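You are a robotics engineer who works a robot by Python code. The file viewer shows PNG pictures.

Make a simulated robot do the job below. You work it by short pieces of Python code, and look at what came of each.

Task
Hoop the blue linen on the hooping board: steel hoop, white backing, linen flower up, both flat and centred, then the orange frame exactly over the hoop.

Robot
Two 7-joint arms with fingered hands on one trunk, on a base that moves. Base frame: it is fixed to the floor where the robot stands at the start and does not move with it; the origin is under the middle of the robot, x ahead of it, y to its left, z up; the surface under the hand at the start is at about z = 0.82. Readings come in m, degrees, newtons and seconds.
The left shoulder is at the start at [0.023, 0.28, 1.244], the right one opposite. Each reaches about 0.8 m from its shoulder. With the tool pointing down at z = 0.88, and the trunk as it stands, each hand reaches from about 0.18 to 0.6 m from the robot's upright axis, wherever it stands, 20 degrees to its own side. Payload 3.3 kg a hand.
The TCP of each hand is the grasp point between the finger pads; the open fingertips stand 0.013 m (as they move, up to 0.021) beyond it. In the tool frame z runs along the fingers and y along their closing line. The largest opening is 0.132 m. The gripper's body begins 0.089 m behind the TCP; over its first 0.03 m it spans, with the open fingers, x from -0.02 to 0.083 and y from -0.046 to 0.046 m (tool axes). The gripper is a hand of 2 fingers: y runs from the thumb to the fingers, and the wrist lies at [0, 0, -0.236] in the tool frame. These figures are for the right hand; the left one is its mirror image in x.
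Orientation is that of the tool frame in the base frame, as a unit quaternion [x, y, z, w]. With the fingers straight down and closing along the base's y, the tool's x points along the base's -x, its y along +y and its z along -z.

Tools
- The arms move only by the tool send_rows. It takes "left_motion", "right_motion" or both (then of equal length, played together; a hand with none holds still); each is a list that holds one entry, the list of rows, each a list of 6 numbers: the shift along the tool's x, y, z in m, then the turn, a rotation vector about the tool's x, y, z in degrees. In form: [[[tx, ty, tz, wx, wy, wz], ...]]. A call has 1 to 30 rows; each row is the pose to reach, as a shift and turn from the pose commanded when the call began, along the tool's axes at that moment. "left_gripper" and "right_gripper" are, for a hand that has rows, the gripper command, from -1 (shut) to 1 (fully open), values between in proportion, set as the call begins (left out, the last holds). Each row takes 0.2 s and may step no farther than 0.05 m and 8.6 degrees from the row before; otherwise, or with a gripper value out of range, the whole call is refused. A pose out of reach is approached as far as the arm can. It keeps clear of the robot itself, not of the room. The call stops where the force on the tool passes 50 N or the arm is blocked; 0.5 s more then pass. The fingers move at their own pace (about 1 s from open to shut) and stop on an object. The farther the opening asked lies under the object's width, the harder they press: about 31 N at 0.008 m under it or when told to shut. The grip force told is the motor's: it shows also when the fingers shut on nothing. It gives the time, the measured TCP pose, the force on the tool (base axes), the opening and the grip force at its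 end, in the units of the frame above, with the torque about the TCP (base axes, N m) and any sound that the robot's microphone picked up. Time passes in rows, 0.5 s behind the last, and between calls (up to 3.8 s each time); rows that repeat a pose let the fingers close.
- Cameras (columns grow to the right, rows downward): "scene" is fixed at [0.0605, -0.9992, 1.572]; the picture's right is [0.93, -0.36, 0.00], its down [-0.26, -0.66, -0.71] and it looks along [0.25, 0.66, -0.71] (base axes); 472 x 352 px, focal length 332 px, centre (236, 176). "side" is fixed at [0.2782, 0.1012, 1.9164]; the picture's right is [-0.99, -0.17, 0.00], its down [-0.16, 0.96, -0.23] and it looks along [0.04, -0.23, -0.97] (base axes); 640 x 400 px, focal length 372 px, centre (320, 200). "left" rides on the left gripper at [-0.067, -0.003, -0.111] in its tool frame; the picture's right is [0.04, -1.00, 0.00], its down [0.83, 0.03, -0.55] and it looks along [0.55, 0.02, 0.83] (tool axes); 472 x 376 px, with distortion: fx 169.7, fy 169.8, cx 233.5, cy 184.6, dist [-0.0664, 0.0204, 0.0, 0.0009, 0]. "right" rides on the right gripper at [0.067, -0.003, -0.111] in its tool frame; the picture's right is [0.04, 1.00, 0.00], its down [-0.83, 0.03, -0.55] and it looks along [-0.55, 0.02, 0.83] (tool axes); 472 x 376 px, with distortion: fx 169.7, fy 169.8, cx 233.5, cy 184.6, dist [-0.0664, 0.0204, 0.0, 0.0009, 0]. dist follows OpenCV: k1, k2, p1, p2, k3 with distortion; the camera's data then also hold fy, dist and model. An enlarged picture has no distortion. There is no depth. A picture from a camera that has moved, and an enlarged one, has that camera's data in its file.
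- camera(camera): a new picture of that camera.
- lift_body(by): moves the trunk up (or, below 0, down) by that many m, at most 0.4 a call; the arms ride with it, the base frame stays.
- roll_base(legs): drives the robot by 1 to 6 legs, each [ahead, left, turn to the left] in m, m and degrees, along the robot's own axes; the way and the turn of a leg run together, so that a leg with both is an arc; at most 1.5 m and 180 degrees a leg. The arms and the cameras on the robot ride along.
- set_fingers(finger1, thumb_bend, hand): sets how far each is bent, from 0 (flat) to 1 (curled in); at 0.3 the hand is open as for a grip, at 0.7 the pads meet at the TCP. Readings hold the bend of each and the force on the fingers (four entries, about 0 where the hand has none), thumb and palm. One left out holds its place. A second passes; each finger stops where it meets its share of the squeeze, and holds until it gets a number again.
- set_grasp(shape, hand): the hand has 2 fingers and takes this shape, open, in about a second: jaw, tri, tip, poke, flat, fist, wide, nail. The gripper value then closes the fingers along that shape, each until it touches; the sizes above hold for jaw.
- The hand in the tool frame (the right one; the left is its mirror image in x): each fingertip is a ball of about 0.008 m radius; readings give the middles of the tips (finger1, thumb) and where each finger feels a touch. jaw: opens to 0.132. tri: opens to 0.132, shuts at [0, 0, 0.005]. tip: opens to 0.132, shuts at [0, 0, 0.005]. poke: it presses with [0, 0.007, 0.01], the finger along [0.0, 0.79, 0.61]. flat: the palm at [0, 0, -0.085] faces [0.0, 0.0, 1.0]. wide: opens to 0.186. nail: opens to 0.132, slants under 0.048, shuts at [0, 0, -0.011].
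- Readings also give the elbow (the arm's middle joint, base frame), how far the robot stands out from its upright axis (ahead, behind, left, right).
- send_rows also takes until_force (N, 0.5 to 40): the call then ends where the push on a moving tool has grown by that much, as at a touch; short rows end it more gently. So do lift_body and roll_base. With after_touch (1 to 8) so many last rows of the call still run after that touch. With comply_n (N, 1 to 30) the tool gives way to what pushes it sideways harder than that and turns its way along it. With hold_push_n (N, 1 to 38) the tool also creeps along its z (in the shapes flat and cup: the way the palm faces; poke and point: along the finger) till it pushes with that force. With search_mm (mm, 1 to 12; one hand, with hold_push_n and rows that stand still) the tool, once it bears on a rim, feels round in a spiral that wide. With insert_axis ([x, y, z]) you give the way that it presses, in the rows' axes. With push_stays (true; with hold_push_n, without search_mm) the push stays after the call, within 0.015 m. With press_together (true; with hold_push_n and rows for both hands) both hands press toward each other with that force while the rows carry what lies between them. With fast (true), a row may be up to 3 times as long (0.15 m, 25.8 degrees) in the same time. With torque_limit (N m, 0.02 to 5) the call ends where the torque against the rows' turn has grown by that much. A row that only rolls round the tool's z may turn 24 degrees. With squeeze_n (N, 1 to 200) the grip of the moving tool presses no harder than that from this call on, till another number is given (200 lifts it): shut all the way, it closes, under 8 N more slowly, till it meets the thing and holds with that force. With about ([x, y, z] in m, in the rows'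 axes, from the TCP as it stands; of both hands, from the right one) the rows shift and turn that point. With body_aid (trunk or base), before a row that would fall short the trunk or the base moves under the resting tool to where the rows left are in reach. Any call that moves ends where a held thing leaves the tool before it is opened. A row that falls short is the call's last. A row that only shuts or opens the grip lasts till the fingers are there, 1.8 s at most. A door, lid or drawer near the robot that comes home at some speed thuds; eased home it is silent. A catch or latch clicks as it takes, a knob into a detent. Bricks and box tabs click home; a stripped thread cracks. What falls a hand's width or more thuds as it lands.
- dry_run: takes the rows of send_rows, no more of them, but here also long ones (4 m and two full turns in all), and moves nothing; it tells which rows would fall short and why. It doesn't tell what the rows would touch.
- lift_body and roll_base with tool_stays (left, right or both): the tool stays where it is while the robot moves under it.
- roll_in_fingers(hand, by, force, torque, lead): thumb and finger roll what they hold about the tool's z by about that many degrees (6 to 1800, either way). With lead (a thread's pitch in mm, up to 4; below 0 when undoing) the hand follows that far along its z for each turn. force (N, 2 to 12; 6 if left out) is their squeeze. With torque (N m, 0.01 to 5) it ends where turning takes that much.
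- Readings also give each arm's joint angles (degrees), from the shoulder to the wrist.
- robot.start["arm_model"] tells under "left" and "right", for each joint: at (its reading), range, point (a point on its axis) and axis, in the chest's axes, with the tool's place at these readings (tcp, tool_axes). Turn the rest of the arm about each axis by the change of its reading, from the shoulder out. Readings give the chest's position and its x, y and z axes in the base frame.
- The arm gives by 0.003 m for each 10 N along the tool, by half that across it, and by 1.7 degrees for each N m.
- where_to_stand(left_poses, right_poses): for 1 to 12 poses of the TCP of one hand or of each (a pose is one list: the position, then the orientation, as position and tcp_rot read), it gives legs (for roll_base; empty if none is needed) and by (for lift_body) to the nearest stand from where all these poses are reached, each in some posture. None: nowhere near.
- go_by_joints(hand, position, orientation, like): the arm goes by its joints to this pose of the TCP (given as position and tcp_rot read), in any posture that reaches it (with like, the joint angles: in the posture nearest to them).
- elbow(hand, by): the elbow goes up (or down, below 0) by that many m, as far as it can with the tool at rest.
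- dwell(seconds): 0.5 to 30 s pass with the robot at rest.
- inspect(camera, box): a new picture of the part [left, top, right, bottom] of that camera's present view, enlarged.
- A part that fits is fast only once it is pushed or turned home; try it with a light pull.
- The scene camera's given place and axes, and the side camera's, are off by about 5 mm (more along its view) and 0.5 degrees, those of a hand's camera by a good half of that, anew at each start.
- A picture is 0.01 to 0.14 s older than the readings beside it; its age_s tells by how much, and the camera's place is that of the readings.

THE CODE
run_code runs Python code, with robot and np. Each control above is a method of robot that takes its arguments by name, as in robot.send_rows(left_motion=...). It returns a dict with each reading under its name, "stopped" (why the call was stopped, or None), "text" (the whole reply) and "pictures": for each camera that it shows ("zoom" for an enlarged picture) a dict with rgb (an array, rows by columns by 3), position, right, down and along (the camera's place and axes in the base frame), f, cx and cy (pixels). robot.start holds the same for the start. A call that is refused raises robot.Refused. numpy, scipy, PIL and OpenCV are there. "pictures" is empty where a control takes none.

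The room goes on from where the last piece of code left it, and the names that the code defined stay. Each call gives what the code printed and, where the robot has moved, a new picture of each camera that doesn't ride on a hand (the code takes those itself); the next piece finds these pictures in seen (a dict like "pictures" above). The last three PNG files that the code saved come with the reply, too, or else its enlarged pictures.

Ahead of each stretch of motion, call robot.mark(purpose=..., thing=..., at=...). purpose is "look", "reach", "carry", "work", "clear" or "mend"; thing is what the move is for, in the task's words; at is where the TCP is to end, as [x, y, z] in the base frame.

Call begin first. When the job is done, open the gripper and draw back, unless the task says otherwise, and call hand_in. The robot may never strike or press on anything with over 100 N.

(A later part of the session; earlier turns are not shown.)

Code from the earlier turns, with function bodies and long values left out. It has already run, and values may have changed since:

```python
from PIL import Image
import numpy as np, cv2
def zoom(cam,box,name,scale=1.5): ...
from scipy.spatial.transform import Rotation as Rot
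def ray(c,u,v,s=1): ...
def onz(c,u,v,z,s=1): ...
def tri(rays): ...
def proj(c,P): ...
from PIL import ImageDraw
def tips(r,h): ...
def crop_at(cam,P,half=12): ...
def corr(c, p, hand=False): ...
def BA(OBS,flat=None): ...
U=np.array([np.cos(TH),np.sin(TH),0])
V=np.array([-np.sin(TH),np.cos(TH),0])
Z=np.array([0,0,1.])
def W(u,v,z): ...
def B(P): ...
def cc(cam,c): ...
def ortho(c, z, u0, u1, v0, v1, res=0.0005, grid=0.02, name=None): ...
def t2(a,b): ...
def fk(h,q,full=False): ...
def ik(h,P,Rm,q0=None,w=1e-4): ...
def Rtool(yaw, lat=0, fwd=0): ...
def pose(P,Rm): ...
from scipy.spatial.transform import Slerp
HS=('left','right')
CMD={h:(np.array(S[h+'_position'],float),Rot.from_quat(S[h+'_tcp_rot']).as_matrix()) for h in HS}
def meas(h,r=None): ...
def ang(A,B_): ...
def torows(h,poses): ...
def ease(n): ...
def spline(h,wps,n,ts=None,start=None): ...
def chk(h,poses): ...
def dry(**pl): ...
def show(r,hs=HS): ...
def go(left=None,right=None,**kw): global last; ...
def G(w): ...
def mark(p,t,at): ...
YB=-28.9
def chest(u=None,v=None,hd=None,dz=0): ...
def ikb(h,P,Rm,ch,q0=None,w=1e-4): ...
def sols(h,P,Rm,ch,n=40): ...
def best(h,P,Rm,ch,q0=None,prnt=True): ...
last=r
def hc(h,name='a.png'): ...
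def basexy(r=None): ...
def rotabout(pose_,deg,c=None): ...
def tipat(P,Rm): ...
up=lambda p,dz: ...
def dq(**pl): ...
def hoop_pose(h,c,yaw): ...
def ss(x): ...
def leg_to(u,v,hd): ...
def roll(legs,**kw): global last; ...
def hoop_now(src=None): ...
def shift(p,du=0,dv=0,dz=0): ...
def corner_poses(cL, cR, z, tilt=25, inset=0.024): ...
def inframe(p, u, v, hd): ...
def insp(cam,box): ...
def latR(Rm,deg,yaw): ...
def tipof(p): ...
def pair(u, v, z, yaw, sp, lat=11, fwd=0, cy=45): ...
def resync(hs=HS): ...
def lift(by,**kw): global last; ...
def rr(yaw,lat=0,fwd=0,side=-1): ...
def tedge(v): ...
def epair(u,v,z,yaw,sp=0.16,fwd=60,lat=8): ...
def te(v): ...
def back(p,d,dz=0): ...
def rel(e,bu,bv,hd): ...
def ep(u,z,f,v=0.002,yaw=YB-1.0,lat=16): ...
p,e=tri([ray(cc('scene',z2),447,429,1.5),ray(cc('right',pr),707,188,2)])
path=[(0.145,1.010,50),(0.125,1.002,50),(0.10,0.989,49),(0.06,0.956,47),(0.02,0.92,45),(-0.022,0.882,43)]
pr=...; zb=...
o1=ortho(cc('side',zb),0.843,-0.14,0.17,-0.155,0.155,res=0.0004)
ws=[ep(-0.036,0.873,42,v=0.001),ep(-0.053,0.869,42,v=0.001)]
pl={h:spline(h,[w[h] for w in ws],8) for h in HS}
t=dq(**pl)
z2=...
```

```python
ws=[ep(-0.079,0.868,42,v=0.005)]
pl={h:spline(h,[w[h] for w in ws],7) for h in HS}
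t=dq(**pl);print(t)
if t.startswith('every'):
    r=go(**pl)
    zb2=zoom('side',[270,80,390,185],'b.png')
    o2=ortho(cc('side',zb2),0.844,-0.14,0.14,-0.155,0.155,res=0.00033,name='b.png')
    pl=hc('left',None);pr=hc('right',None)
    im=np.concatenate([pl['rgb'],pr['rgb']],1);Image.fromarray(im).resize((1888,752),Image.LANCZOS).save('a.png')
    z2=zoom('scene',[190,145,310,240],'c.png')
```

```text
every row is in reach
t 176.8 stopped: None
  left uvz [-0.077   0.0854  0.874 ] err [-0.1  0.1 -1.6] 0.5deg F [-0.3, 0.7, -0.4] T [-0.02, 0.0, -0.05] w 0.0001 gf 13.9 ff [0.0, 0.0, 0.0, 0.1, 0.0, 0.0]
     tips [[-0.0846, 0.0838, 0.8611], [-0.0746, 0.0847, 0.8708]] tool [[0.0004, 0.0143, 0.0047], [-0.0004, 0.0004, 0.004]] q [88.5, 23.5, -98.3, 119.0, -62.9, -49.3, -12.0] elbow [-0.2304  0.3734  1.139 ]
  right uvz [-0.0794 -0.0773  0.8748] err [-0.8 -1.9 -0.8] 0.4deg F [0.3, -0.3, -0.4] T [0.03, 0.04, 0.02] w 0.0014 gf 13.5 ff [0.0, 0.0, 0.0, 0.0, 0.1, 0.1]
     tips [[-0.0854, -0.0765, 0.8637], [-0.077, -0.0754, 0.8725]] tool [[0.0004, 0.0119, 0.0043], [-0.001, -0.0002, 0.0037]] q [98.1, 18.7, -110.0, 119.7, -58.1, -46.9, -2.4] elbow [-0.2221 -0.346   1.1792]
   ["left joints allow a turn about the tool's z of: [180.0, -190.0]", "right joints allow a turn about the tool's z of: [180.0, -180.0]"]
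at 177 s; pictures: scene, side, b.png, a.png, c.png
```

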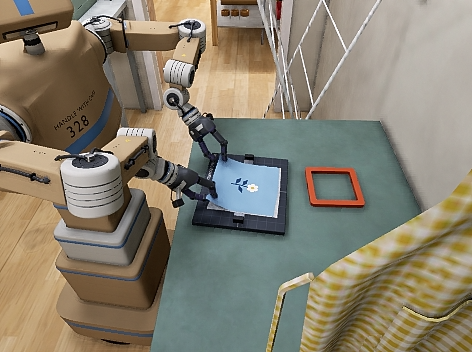

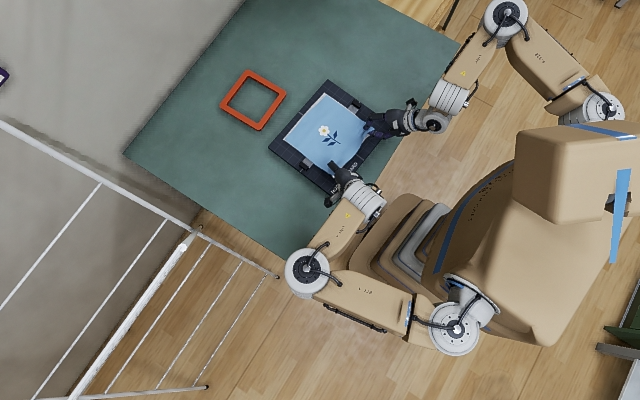

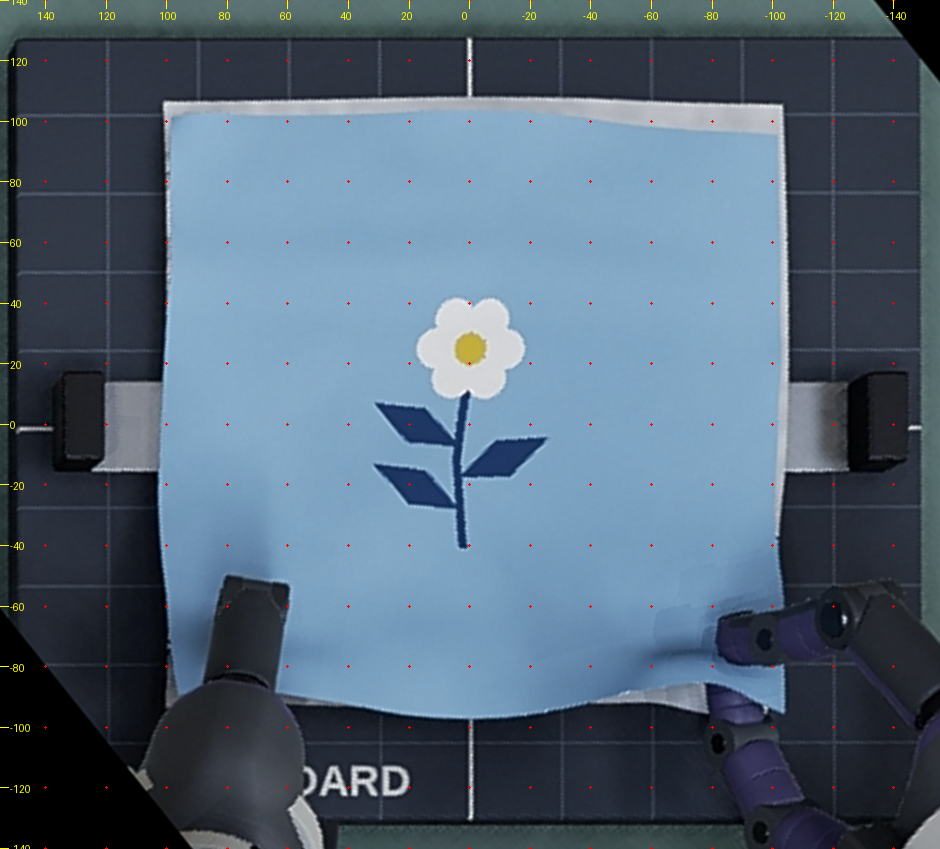

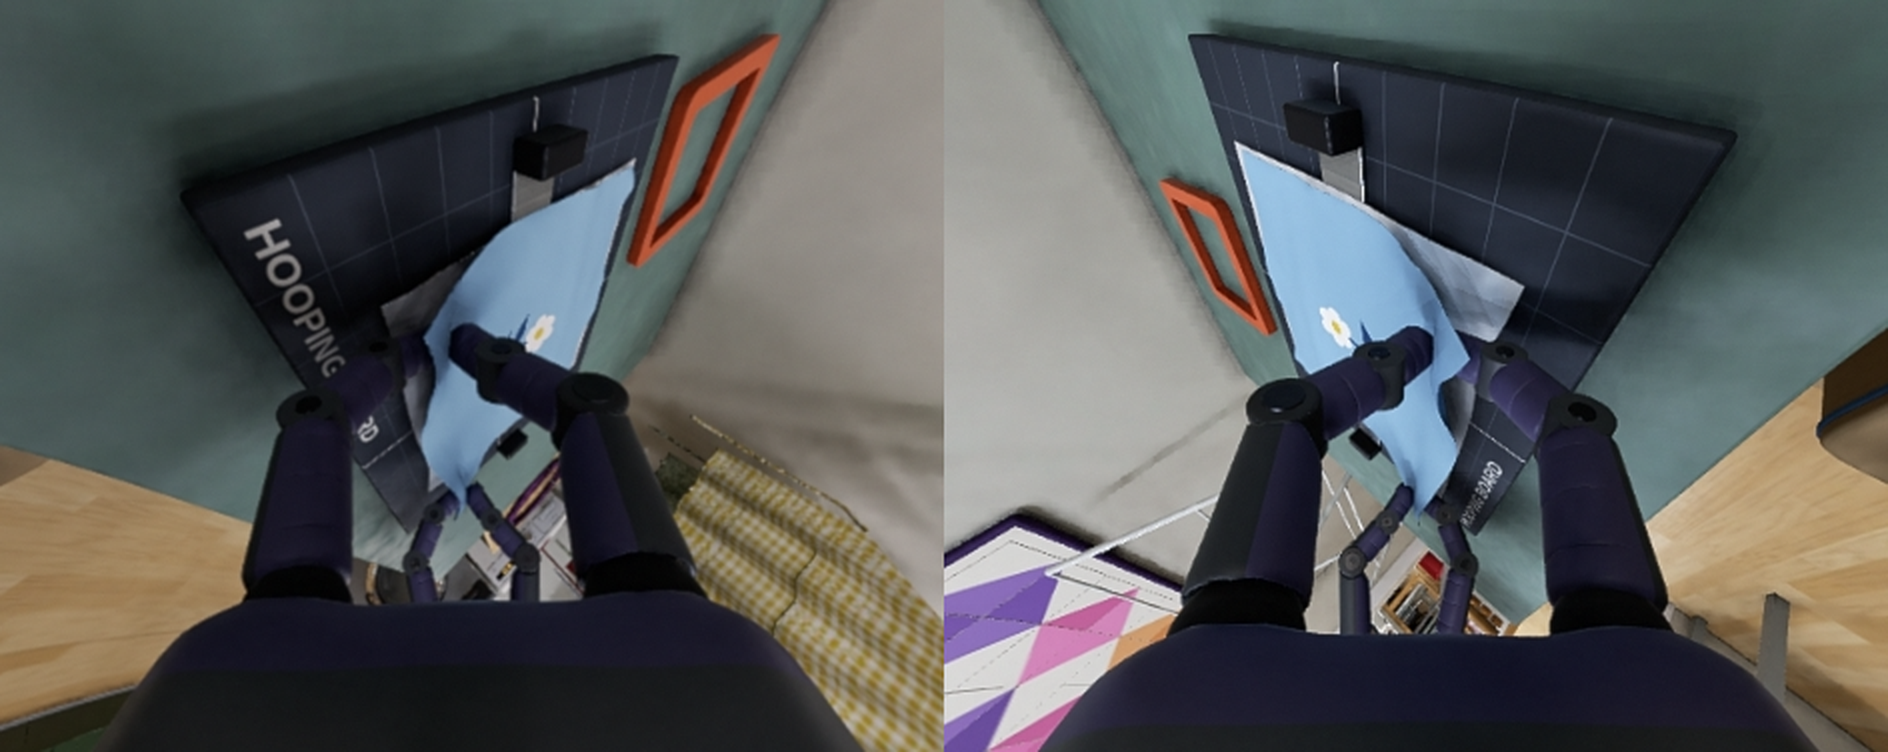

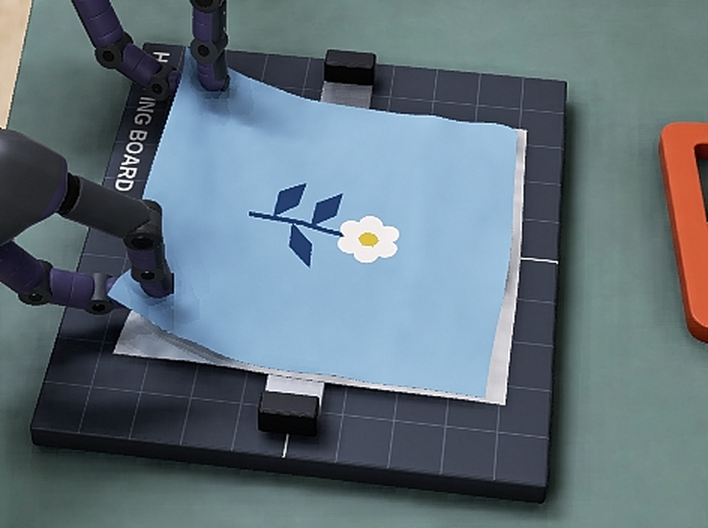

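```python
w1=ep(-0.100,0.868,42,v=0.005);w2=ep(-0.128,0.872,40,v=0.005);w3=epair(-0.135,0.005,0.93,YB,0.20,35,16)
pl={h:[CMD[h]]*4+spline(h,[w1[h],w2[h],w3[h]],11,ts=[0.3,0.62,1]) for h in HS}
t=dq(**pl);print(t)
mark('clear','blue linen',w3['left'][0])
if t.startswith('every'):
    r=go(**pl,left_gripper=G(0.026),right_gripper=G(0.026))
    zb2=zoom('side',[270,80,390,185],'b.png')
    o2=ortho(cc('side',zb2),0.844,-0.14,0.14,-0.155,0.155,res=0.00033,name='b.png')
    pl=hc('left',None);pr=hc('right',None)
    im=np.concatenate([pl['rgb'],pr['rgb']],1);Image.fromarray(im).resize((1888,752),Image.LANCZOS).save('a.png')
    z2=zoom('scene',[190,145,295,230],'c.png')
```

```text
every row is in reach
t 181.0 stopped: None
  left uvz [-0.1365  0.1051  0.9305] err [ 0.5 -1.7 -3.4] 0.6deg F [0.0, 0.4, -0.7] T [0.01, -0.05, -0.04] w 0.0268 gf 0.0 ff [0.0, 0.0, 0.1, 0.0, 0.0, 0.0]
     tips [[-0.1498, 0.1039, 0.9144], [-0.1154, 0.1045, 0.9398]] tool [[-0.0003, 0.0202, 0.0055], [-0.0006, -0.0226, 0.0047]] q [111.0, 20.9, -104.0, 135.9, -71.2, -31.4, 18.7] elbow [-0.2353  0.3602  1.2452]
  right uvz [-0.1371 -0.0977  0.9323] err [-0.1 -1.5 -1.6] 0.7deg F [-0.6, 0.1, -0.1] T [-0.02, 0.0, 0.01] w 0.0257 gf 0.1 ff [0.0, 0.0, 0.1, 0.1, 0.0, 0.0]
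     tips [[-0.1512, -0.0964, 0.9153], [-0.1167, -0.0967, 0.9412]] tool [[0.0001, 0.0213, 0.0059], [0.0004, -0.0218, 0.0046]] q [110.5, 21.4, -102.9, 135.9, -71.8, -30.8, 17.8] elbow [-0.2356 -0.3572  1.2433]
   ["left joints allow a turn about the tool's z of: [190.0, -150.0]", "right joints allow a turn about the tool's z of: [150.0, -190.0]"]
at 181 s; pictures: scene, side, b.png, a.png, c.png
```

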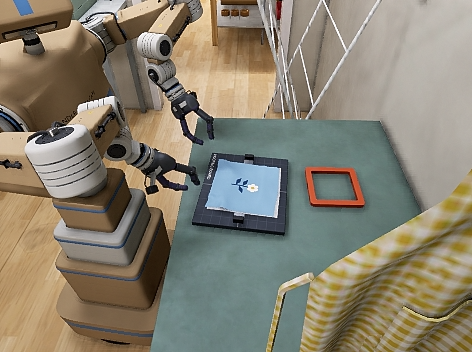

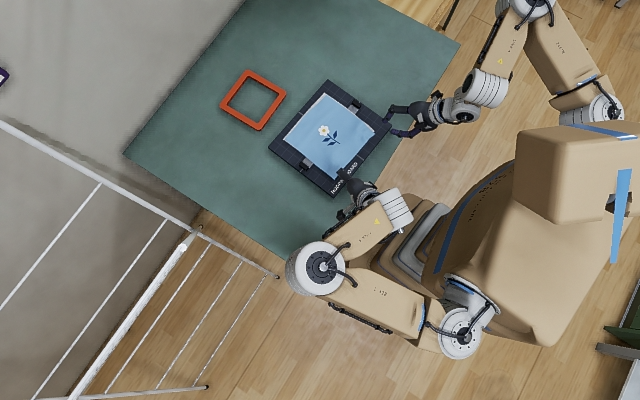

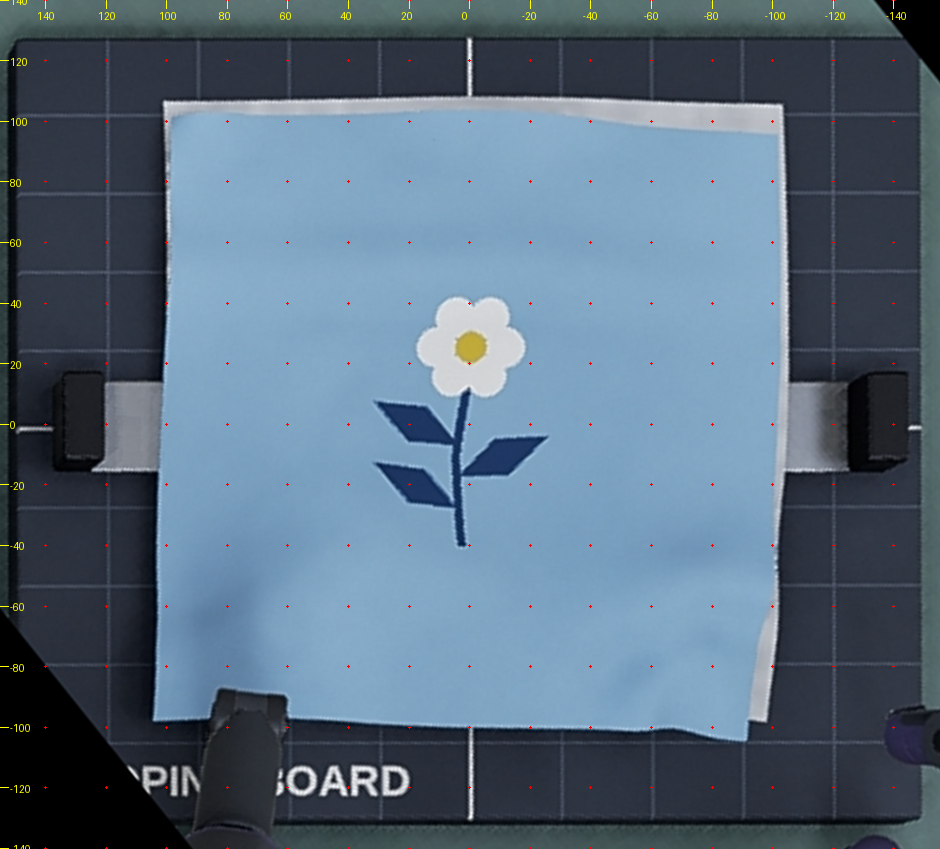

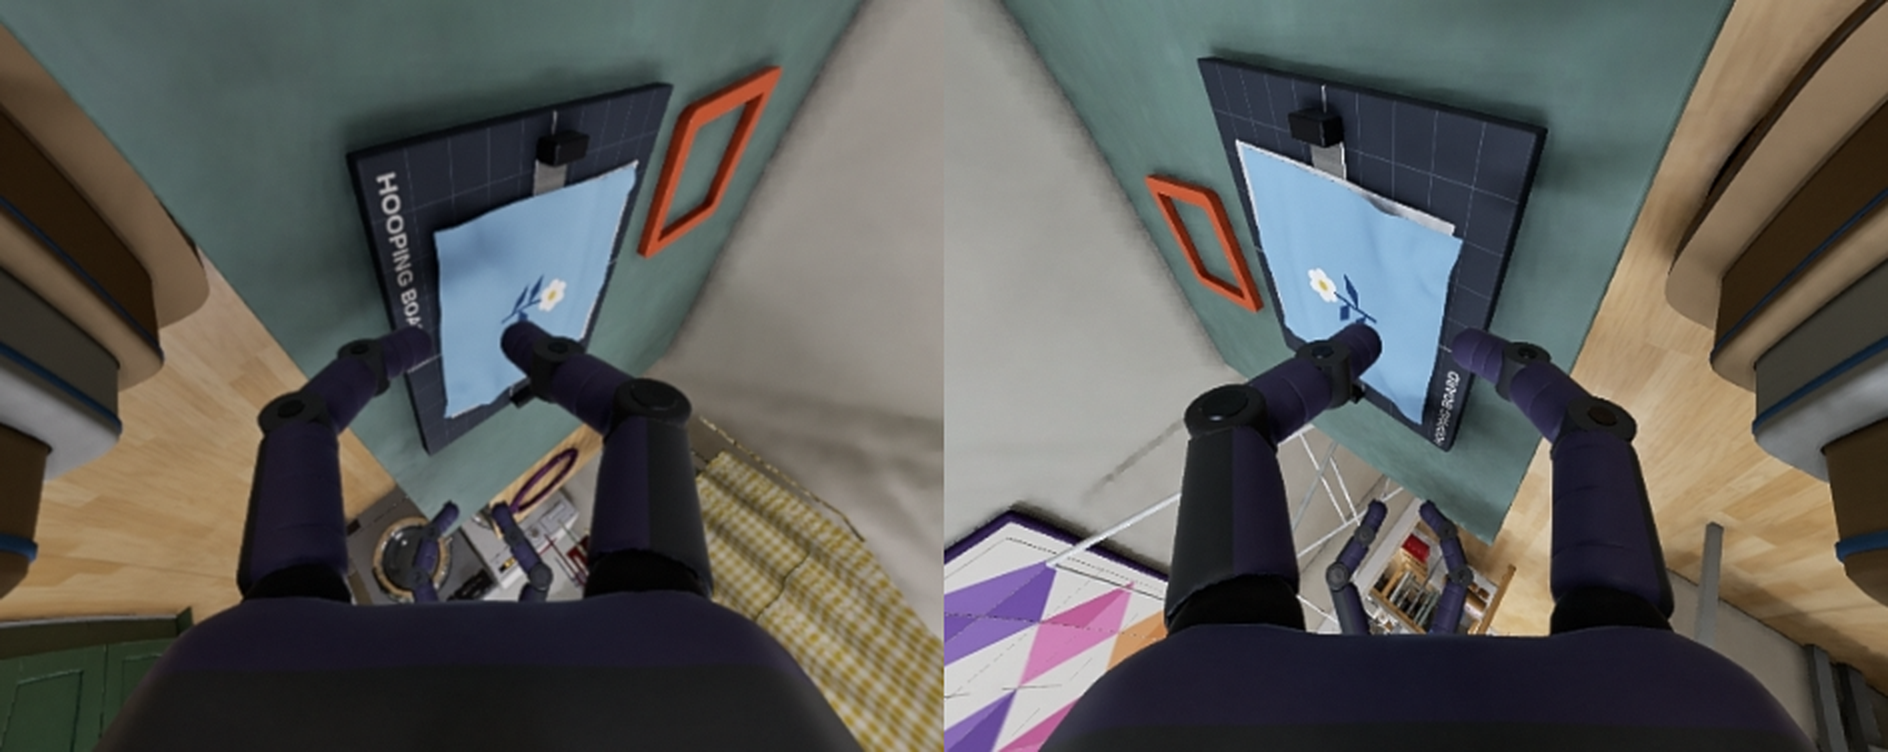

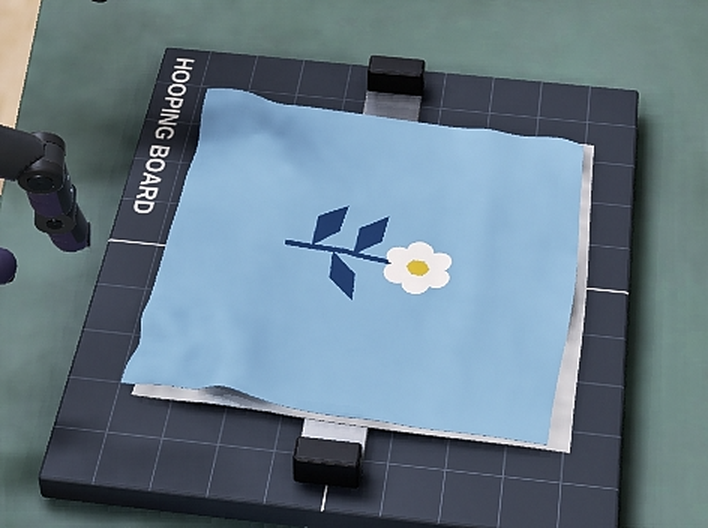

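```python
zr=zoom('right',[180,70,280,150],'a.png')
zl=zoom('left',[200,70,300,150],'b.png')
zs=zoom('scene',[200,185,250,225],'c.png')
```

```text
at 181 s; pictures: a.png, b.png, c.png
```

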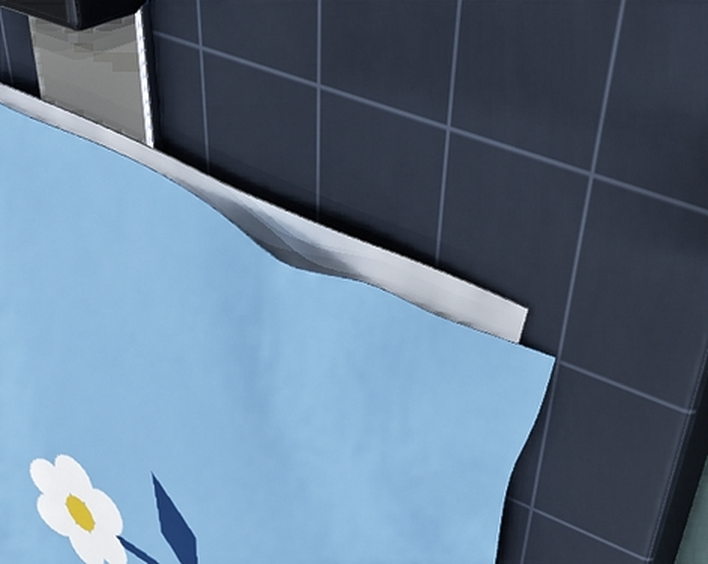

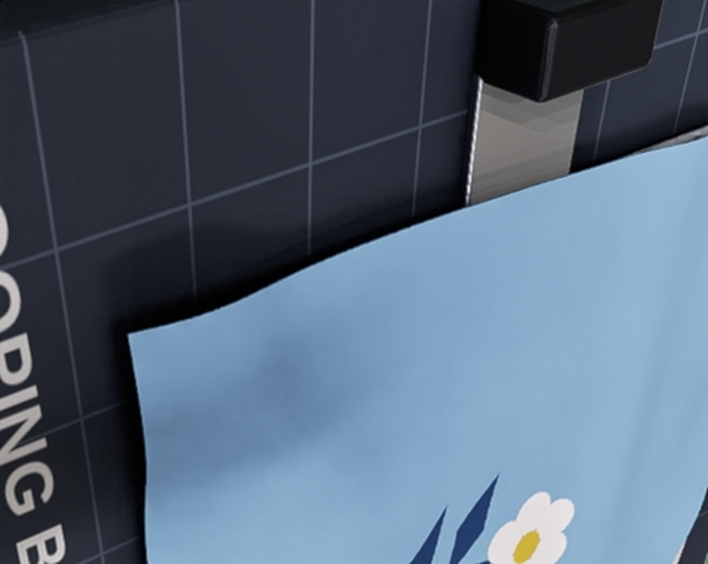

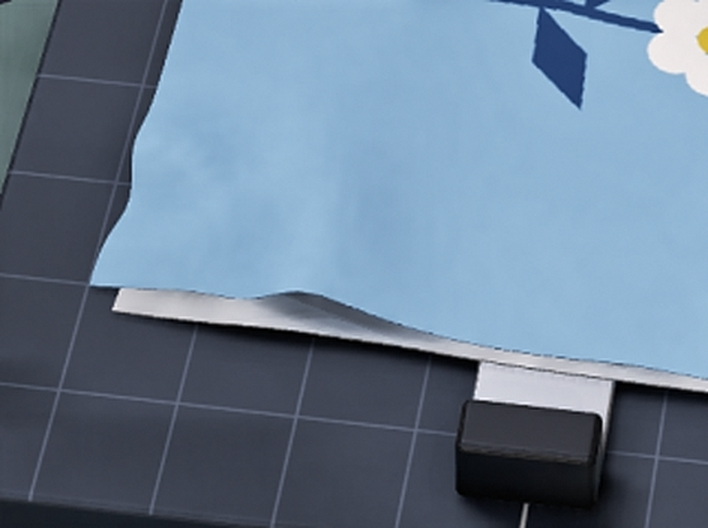

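```python
cr=cc('right',zr);cl=cc('left',zl);cs=cc('scene',zs);cs2=cc('scene',z2);cb=cc('side',zb2)
def side_ray(px,py,res=0.00033,z=0.844,u1=0.14,v1=0.155):
    P=W(u1-py*res,v1-px*res,z);o=np.array(cb['position'],float);d=P-o;return o,d/np.linalg.norm(d)
for n,rs in [('R corner',[ray(cr,555,357,1.5),ray(cs,91,285,1.5),side_ray(747,741)]),
             ('R hump',[ray(cr,293,266,1.5),ray(cs,300,292,1.5)]),
             ('R back corner',[ray(cr,528,310,1.5),ray(cs,113,310,1.5),side_ray(767,721)]),
             ('L corner',[ray(cl,128,334,1.5),ray(cs2,206,88,1.5),side_ray(154,720)]),
             ('flower',[ray(cr,80,513,1.5),ray(cl,527,547,1.5),ray(cs2,418,267,1.5),side_ray(471,347)])]:
    p,e=tri(rs);print(n,B(p),e)
# edge profiles: intersect the right-edge rays with the side camera's edge
def edge_h(c,pts,s,vfun):
    out=[]
    for q in pts:
        o,d=ray(c,*q,s);best_=None
        for z in np.arange(0.838,0.87,0.0002):
            p=o+d*(z-o[2])/d[2];os_=np.array(cb['position'],float);p2=os_+(p-os_)*(0.844-os_[2])/(p[2]-os_[2]);b=B(p2);e=abs(b[1]-vfun(b[0]))
            if best_ is None or e<best_[0]:best_=(e,B(p))
        out.append(best_[1])
    return np.array(out)
print(edge_h(cl,[(128,334),(215,308),(310,266),(400,231),(470,207),(570,174)],1.5,lambda u:np.interp(u,[-0.098,-0.02,0.02],[0.1042,0.1028,0.1015])))
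print(edge_h(cs,[(200,293),(250,298),(300,292),(350,307),(420,334),(520,353)],1.5,lambda u:np.interp(u,[-0.104,-0.08,-0.06,-0.04,0.0],[-0.0915,-0.0945,-0.1005,-0.1015,-0.1015])))
```

```text
R corner [-0.1043 -0.0924  0.8412] [0.0008, 0.0008, 0.0003]
R hump [-0.0561 -0.0964  0.8516] [0.0006, 0.0006]
R back corner [-0.0979 -0.0989  0.8415] [0.0009, 0.0007, 0.0004]
L corner [-0.0992  0.1065  0.8506] [0.0006, 0.0005, 0.0008]
flower [ 0.0257 -0.0009  0.8423] [0.0008, 0.0005, 0.001, 0.0002]
[[-0.0973  0.1049  0.8468]
 [-0.0811  0.1052  0.8494]
 [-0.0571  0.1038  0.8454]
 [-0.0338  0.103   0.8438]
 [-0.0159  0.1027  0.8442]
 [ 0.0117  0.102   0.8448]]
[[-0.0787 -0.0942  0.8458]
 [-0.067  -0.0965  0.8488]
 [-0.0558 -0.0968  0.853 ]
 [-0.0446 -0.0981  0.8514]
 [-0.0291 -0.1     0.8472]
 [-0.0072 -0.1009  0.8456]]
at 181 s; pictures: none, as the robot has not moved
```

```python
zf=zoom('side',[210,60,300,140],'a.png')
of=ortho(cc('side',zf),0.8345,0.16,0.385,-0.06,0.17,res=0.00025,name='a.png')
def Rfr(yaw,fwd):
    # closing line across (along v), camera on the far/top side, left hand
    a=np.radians(yaw);v=np.array([-np.sin(a),np.cos(a),0])
    return Rot.from_rotvec(-v*np.radians(fwd)).as_matrix()@Rtool(yaw-90)
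Rm=Rfr(YB,42);print(np.round(Rm.T@U,2),np.round(Rm.T@V,2),np.round(Rm.T@Z,2))
for bu,bv,hd in [(-0.405,-0.10,-23),(-0.40,-0.14,-23),(-0.395,-0.18,-23)]:
  for f in (40,46):
    ps=[(W(0.255,0.052,0.89),Rfr(YB+5.8,f)),(W(0.276,0.054,0.829),Rfr(YB+5.8,f)),(W(0.25,0.05,0.89),Rfr(YB+5.8,f)),(W(0.003,-0.001,0.89),Rfr(YB,f)),(W(0.003,-0.001,0.848),Rfr(YB,f))]
    print(bu,bv,f,dq(left=[inframe(p,bu,bv,hd) for p in ps]))
    ch=chest(bu,bv,hd,-0.09)
    for p in (ps[1],ps[3],ps[4]): print('    ',best('left',*p,ch))
```

```text
[-0.74  0.    0.67] [ 0.  1. -0.] [-0.67  0.   -0.74]
-0.405 -0.1 40 left hand would fall short: row 2, 3 (row 2: the arm would meet the robot's body; short by 0.051 m and 0.0 degrees; another posture of the arm reaches the last pose; with
     [ 70 -18 -29  12   0 -44 123] e=8mm m=5 el=[ 0.28  0.18 -0.07]
     [ 116  -10 -120  117  -68  -27  -59] e=0mm m=12 el=[0.27 0.2  0.11]
     [  32    9  -59  117   -4 -101  149] e=0mm m=13 el=[ 0.18  0.3  -0.24]
-0.405 -0.1 46 left hand would fall short: row 2 (row 2: the arm would meet the robot's body; short by 0.015 m and 0.0 degrees; another posture of the arm reaches the last pose; with bo
     [ 66 -13 -47  22  -8 -44 144] e=0mm m=10 el=[ 0.28  0.2  -0.09]
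     [  37   10  -62  122   -7 -105  155] e=0mm m=9 el=[ 0.2   0.31 -0.22]
     [ 49  16 -87 118  22 -99 151] e=0mm m=16 el=[ 0.23  0.33 -0.19]
-0.4 -0.14 40 every row is in reach
     [ 68  -9 -39  22 -16 -47 140] e=0mm m=14 el=[ 0.29  0.22 -0.09]
     [ 118   -5 -124  124  -65  -31  -59] e=0mm m=18 el=[0.28 0.23 0.12]
     [  21    8  -41  122  -24 -101  150] e=0mm m=14 el=[ 0.14  0.3  -0.26]
-0.4 -0.14 46 every row is in reach
     [ 60  -3 -45  39 -11 -50 143] e=0mm m=19 el=[ 0.28  0.24 -0.12]
     [  23    8  -42  128  -28 -104  154] e=0mm m=10 el=[ 0.15  0.3  -0.26]
     [ 35  21 -66 124  -5 -96 159] e=0mm m=13 el=[ 0.19  0.36 -0.22]
-0.395 -0.18 40 every row is in reach
     [ 64   0 -38  35 -22 -51 144] e=0mm m=22 el=[ 0.29  0.26 -0.11]
     [ 118    3 -127  130  -64  -35  -62] e=0mm m=13 el=[0.28 0.27 0.13]
     [ 13   7 -29 127 -27 -99 141] e=0mm m=16 el=[ 0.11  0.3  -0.28]
-0.395 -0.18 46 every row is in reach
     [ 57   3 -41  47 -14 -52 141] e=0mm m=25 el=[ 0.27  0.28 -0.14]
     [  16    8  -31  133  -28 -102  144] e=0mm m=10 el=[ 0.12  0.31 -0.27]
     [ 20  20 -43 129 -27 -93 159] e=0mm m=13 el=[ 0.13  0.36 -0.25]
at 181 s; pictures: scene, side, a.png
```

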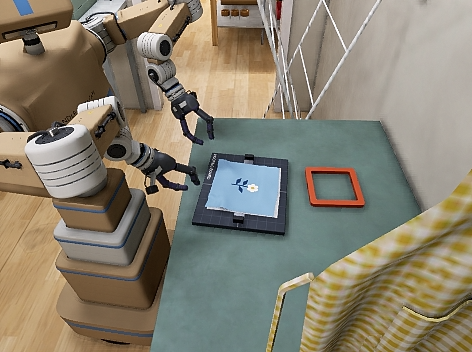

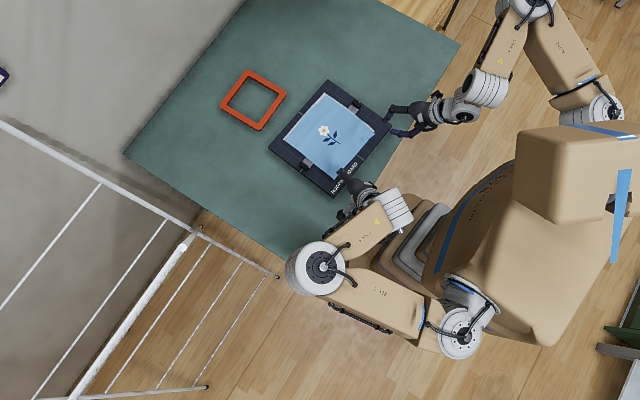

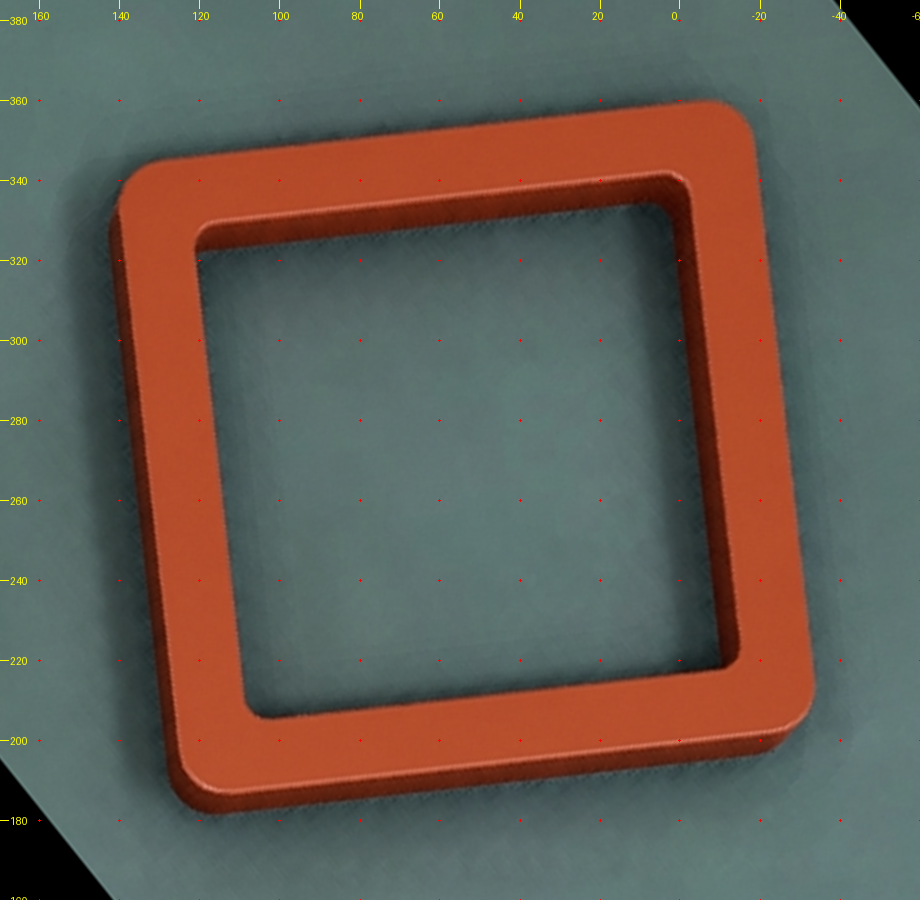

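```python
zt=zoom('scene',[0,20,260,352],'a.png',scale=2.5)
c=cc('scene',zt);I=Image.open('a.png');d=ImageDraw.Draw(I)
for du,col in [(0.12,'lime'),(0.17,'yellow'),(0.215,'red')]:
    for z in (0.5,0.6,0.7,0.78,0.83,0.9,1.0,1.1):
        q=proj(c,np.array([W(-0.533+du,v,z) for v in (-0.12,0.12)]))*2.5
        d.line([tuple(q[0]),tuple(q[1])],fill=col);d.text(tuple(q[0]),str(z),fill=col)
I.save('a.png')
zu=zoom('side',[330,120,570,350],'b.png')
print(last['stands out'])
```

```text
[0.428, 0.287, 0.426, 0.428]
at 181 s; pictures: a.png, b.png
```

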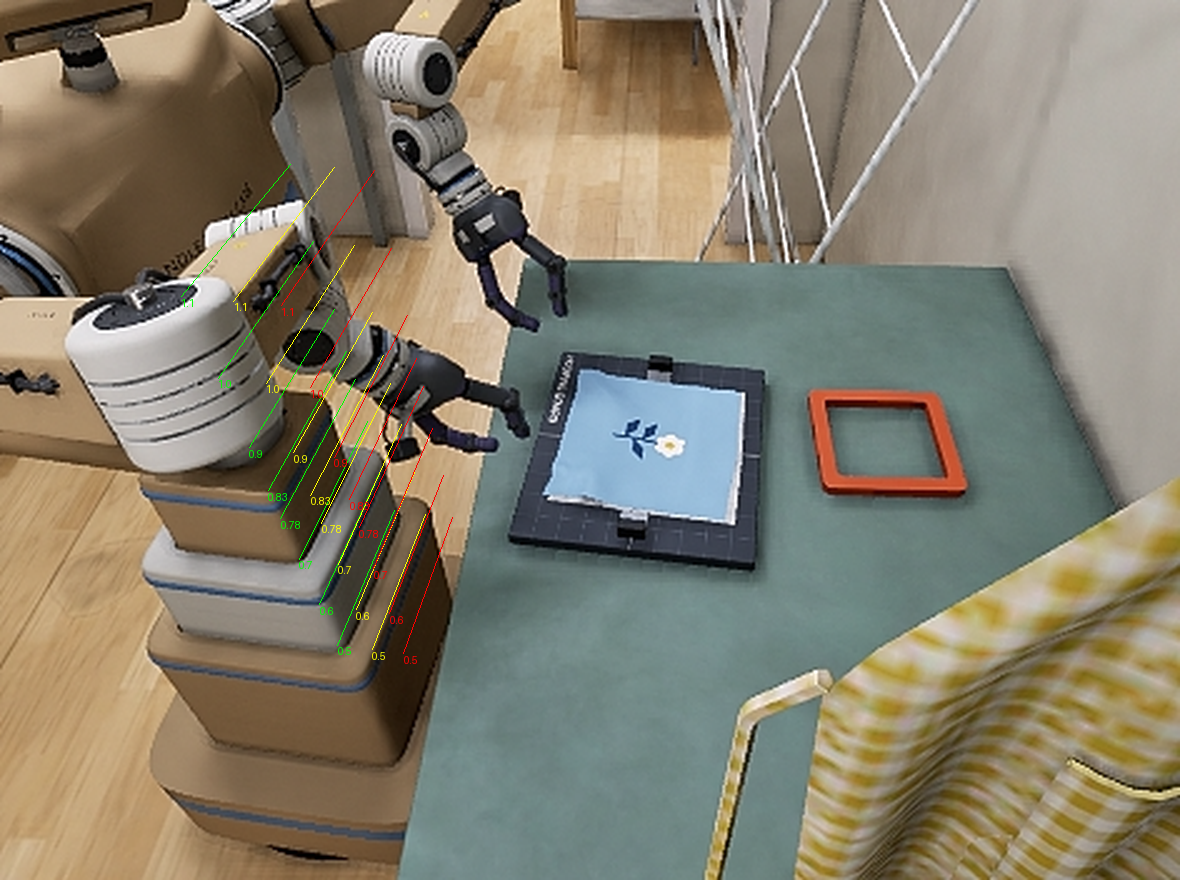

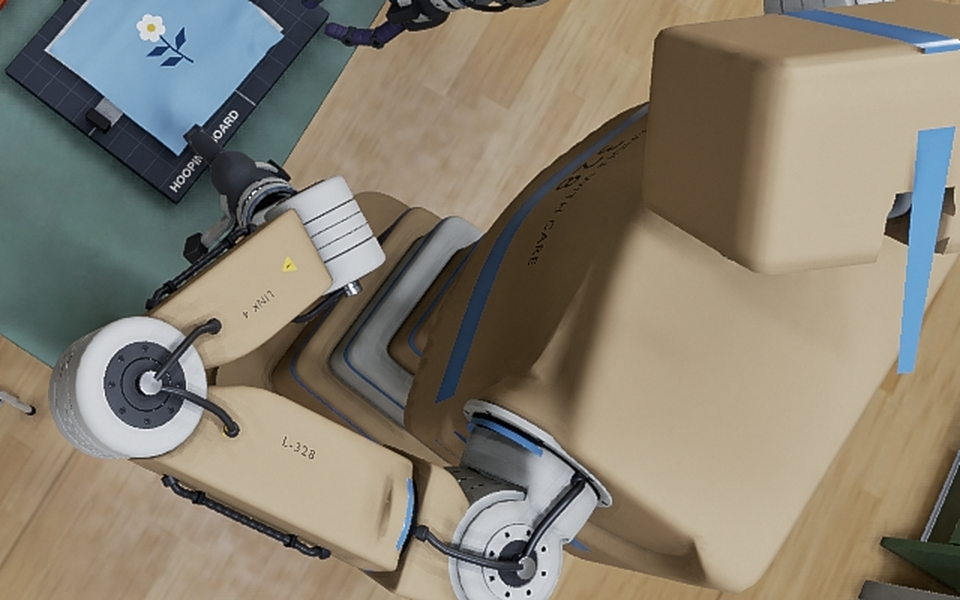

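```python
FW=44; YF=YB+5.8; FC=np.array([0.2735,0.0537])
hov=(W(FC[0]-0.004,FC[1]-0.0004,0.872),Rfr(YF,FW))
ps=[(W(0.12,0.03,0.95),Rot.from_matrix([CMD['left'][1]])[0].as_matrix()),hov,(W(0.277,0.054,0.827),Rfr(YF,FW))]
print(dq(left=[inframe(p,-0.408,-0.155,-23) for p in ps[1:]]))
mark('reach','orange frame',W(FC[0],FC[1],0.829))
r=roll([leg_to(-0.403,-0.16,-23.0)])
resync()
if r['stopped'] is None:
    r=robot.set_grasp(shape='wide',hand='left');last=r
    print(r['left_fingertips'],r['left_gripper_width'],r['left_bend'])
    Rmid=Slerp([0,1],Rot.from_matrix([CMD['left'][1],hov[1]]))(0.7).as_matrix()
    pl=spline('left',[(W(0.15,0.035,0.945),Rmid),hov],18,ts=[0.6,1])
    print(dry(left=pl)['text'][:0])
```

```text
every row is in reach
base [ -0.1405  -0.0969 -29.1   ] -> [ -0.1047  -0.3024 -22.7   ] [-0.4025 -0.1581]
t 183.0 stopped: None
  left uvz [-0.0183 -0.0174  0.9319] err [ 0.  -5.3 -2. ] 0.6deg F [0.1, 0.0, 0.0] T [-0.03, -0.01, 0.01] w 0.0268 gf 0.1 ff [0.0, 0.0, 0.0, 0.0, 0.0, 0.1]
     tips [[-0.0314, -0.0201, 0.9158], [0.0027, -0.0158, 0.9412]] tool [[-0.0003, 0.0202, 0.0055], [-0.0006, -0.0226, 0.0047]] q [111.0, 20.8, -104.0, 135.9, -71.2, -31.4, 18.8] elbow [-0.1434  0.2249  1.2467]
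  right uvz [ 0.0026 -0.2204  0.9313] err [-2.2 -5.8 -2.6] 0.1deg F [-0.4, -0.3, 0.3] T [0.0, 0.02, 0.05] w 0.0257 gf 0.1 ff [0.0, 0.0, 0.0, 0.0, 0.0, 0.0]
     tips [[-0.0117, -0.2205, 0.9144], [0.0228, -0.2173, 0.94]] tool [[0.0001, 0.0213, 0.0059], [0.0004, -0.0218, 0.0046]] q [110.3, 21.9, -102.6, 135.6, -71.3, -30.3, 16.9] elbow [-0.0684 -0.4903  1.2405]
[[-0.0005, 0.1012, -0.0111], [0.0006, -0.0961, -0.0089]] 0.1503 [0.04, 0.33]
{'left': array([0.027, 8.044])}
every row is in reach
left fingertips at the last pose, as now bent (base frame): [[0.619, -0.346, 0.884], [0.538, -0.53, 0.885]]
at 184 s; pictures: scene, side
```

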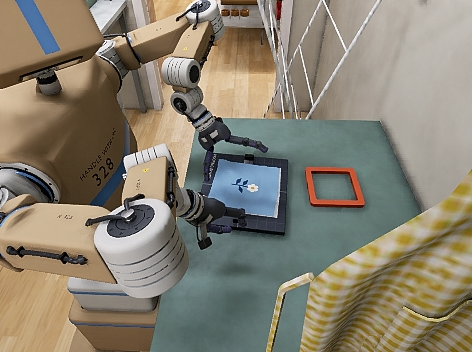

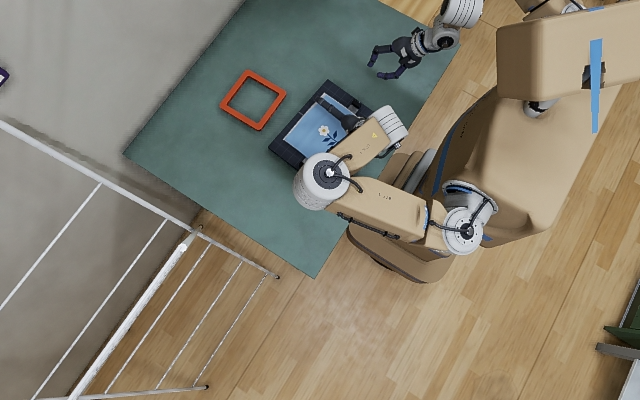

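```python
r=go(left=pl,left_gripper=0.88)
print(r['left_fingertips'],r['left_gripper_width'],r['left_bend'])
p1=hc('left','a.png')
zf=zoom('side',[210,60,300,140],'b.png')
z2=zoom('scene',[280,130,400,225],'c.png')
```

```text
t 188.1 stopped: None
  left uvz [0.2708 0.0542 0.8761] err [1.5 0.2 4.1] 0.6deg F [0.4, -0.6, 0.8] T [0.04, -0.04, -0.01] w 0.1742 gf 0.1 ff [0.0, 0.0, 0.0, 0.1, 0.1, 0.0]
     tips [[0.2554, 0.1483, 0.8834], [0.273, -0.0418, 0.8822]] tool [[-0.0003, 0.0952, -0.0088], [0.0004, -0.0957, -0.01]] q [96.8, -1.4, -126.9, 46.2, -39.0, -8.7, -123.5] elbow [-0.1106  0.1226  1.1666]
   ["left joints allow a turn about the tool's z of: [60.0, -350.0]"]
[[-0.0003, 0.0952, -0.0088], [0.0004, -0.0957, -0.01]] 0.1742 [0.09, 0.0]
at 188 s; pictures: scene, side, a.png, b.png, c.png
```

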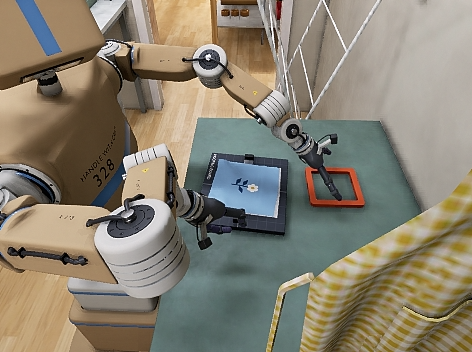

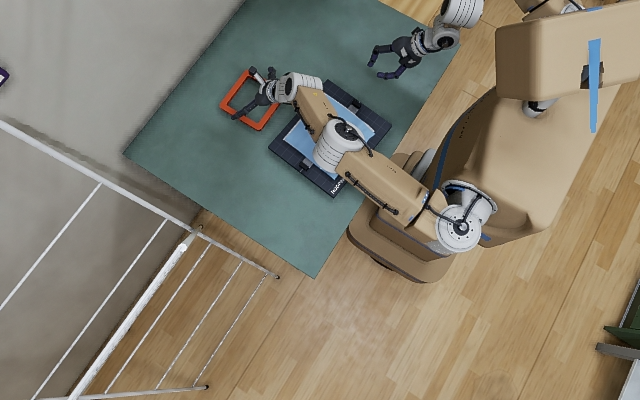

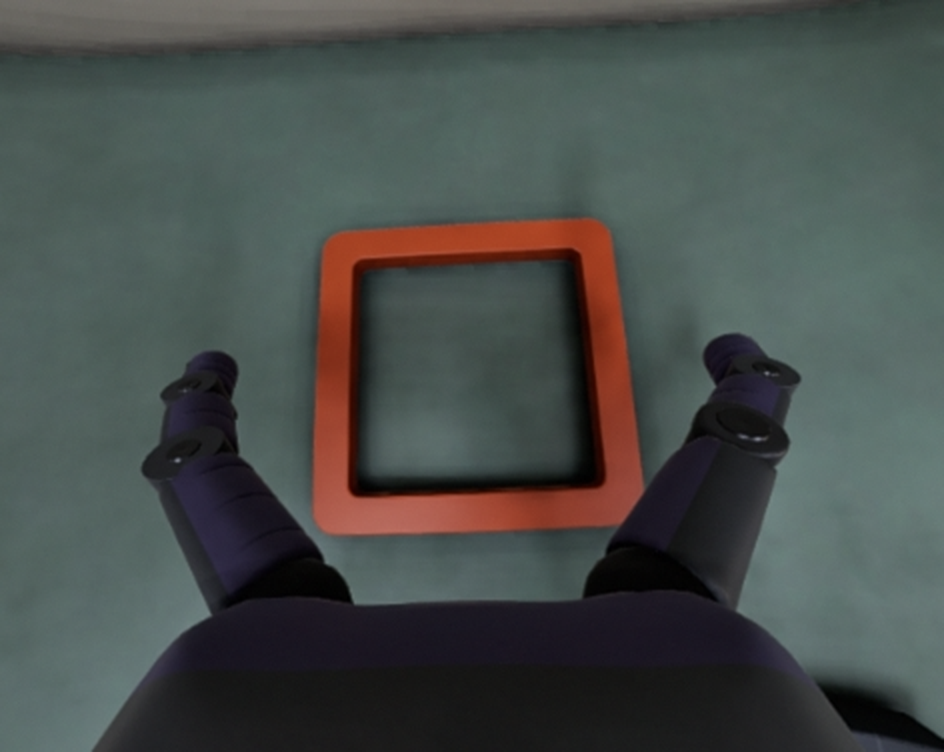

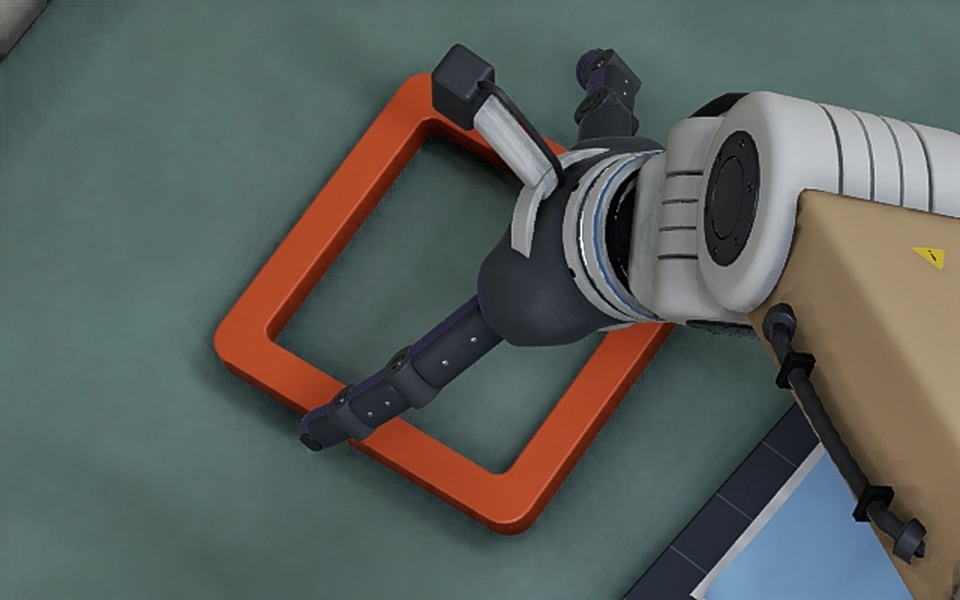

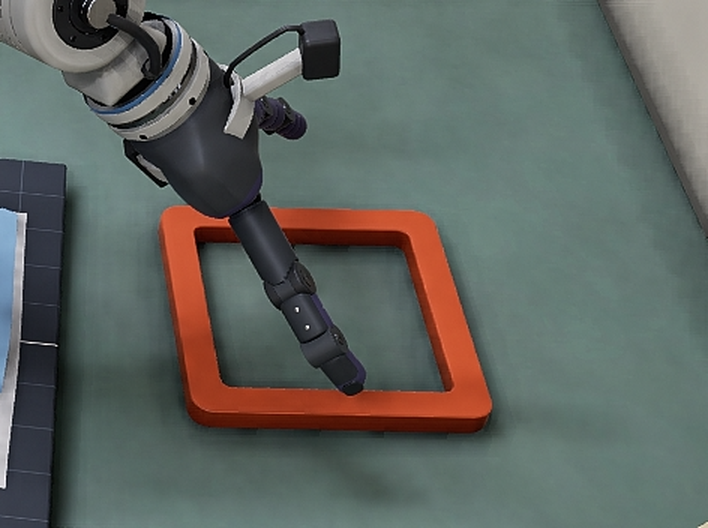

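```python
old=CMD['left'];resync(['left']);print(B(old[0]),B(CMD['left'][0]),B(meas('left')[0]),ang(old[1],CMD['left'][1]),last['chest position'])
def edgefit(c,z,cen,yaw,half,side,sgn,span=(-0.045,0.045),w=0.005,score=None):
    # subpixel position of an orange edge, in a frame at cen(u,v), turned by yaw (deg to the board)
    a=np.radians(yaw);e1=np.cos(a)*U+np.sin(a)*V;e2=-np.sin(a)*U+np.cos(a)*V
    n,t={'far':(e1,e2),'near':(-e1,e2),'left':(e2,e1),'right':(-e2,e1)}[side]
    ts=np.linspace(*span,31);ds=np.arange(-w,w,0.0001)
    P=W(cen[0],cen[1],z)+ts[:,None,None]*t+(half+ds)[None,:,None]*n
    q=proj(c,P.reshape(-1,3)).reshape(len(ts),len(ds),2).astype(np.float32)-0.5
    im=cv2.remap(c['rgb'],q[...,0],q[...,1],cv2.INTER_CUBIC).astype(float)
    s=im[...,0]-im[...,2] if score is None else score(im)
    g=cv2.GaussianBlur(np.gradient(s,axis=1)*sgn,(0,0),sigmaX=3,sigmaY=0.01)
    k=g.argmax(1);d=half+ds[k];ok=g.max(1)>0.5*np.median(g.max(1))
    A=np.c_[np.ones(len(ts)),ts]
    for _ in range(3):
        co=np.linalg.lstsq(A[ok],d[ok],rcond=None)[0];res=d-A@co;ok&=np.abs(res)<max(0.0003,2*res[ok].std())
    sl=np.degrees(co[1])*{'far':-1,'near':1,'left':1,'right':-1}[side]
    return round(co[0]*1000,1),round(sl,2),int(ok.sum())
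zl=zoom('left',[130,80,350,290],'a.png',scale=1)
c=cc('left',zl)
for z in (0.8345,0.8355):
    print(z,{s:edgefit(c,z,FC,5.8,0.079,s,-1) for s in ('far','near','left','right')})
cf=cc('side',zf)
print({s:edgefit(cf,0.8355,FC,5.8,0.079,s,-1) for s in ('far',)})
o=ortho(c,0.8355,0.16,0.385,-0.06,0.17,res=0.00025,name='a.png')
```

```text
[0.2695 0.0533 0.872 ] [0.2708 0.0537 0.8753] [0.2708 0.0542 0.8761] 0.0 [-0.0939, -0.3103, 1.1571]
0.8345 {'far': (np.float64(77.0), np.float64(0.46), 31), 'near': (np.float64(82.6), np.float64(0.77), 31), 'left': (np.float64(80.1), np.float64(0.47), 31), 'right': (np.float64(79.8), np.float64(0.84), 31)}
0.8355 {'far': (np.float64(76.4), np.float64(0.42), 31), 'near': (np.float64(82.3), np.float64(0.77), 31), 'left': (np.float64(79.6), np.float64(0.47), 31), 'right': (np.float64(79.3), np.float64(0.84), 31)}
{'far': (np.float64(79.0), np.float64(0.56), 31)}
at 188 s; pictures: scene, side, a.png
```

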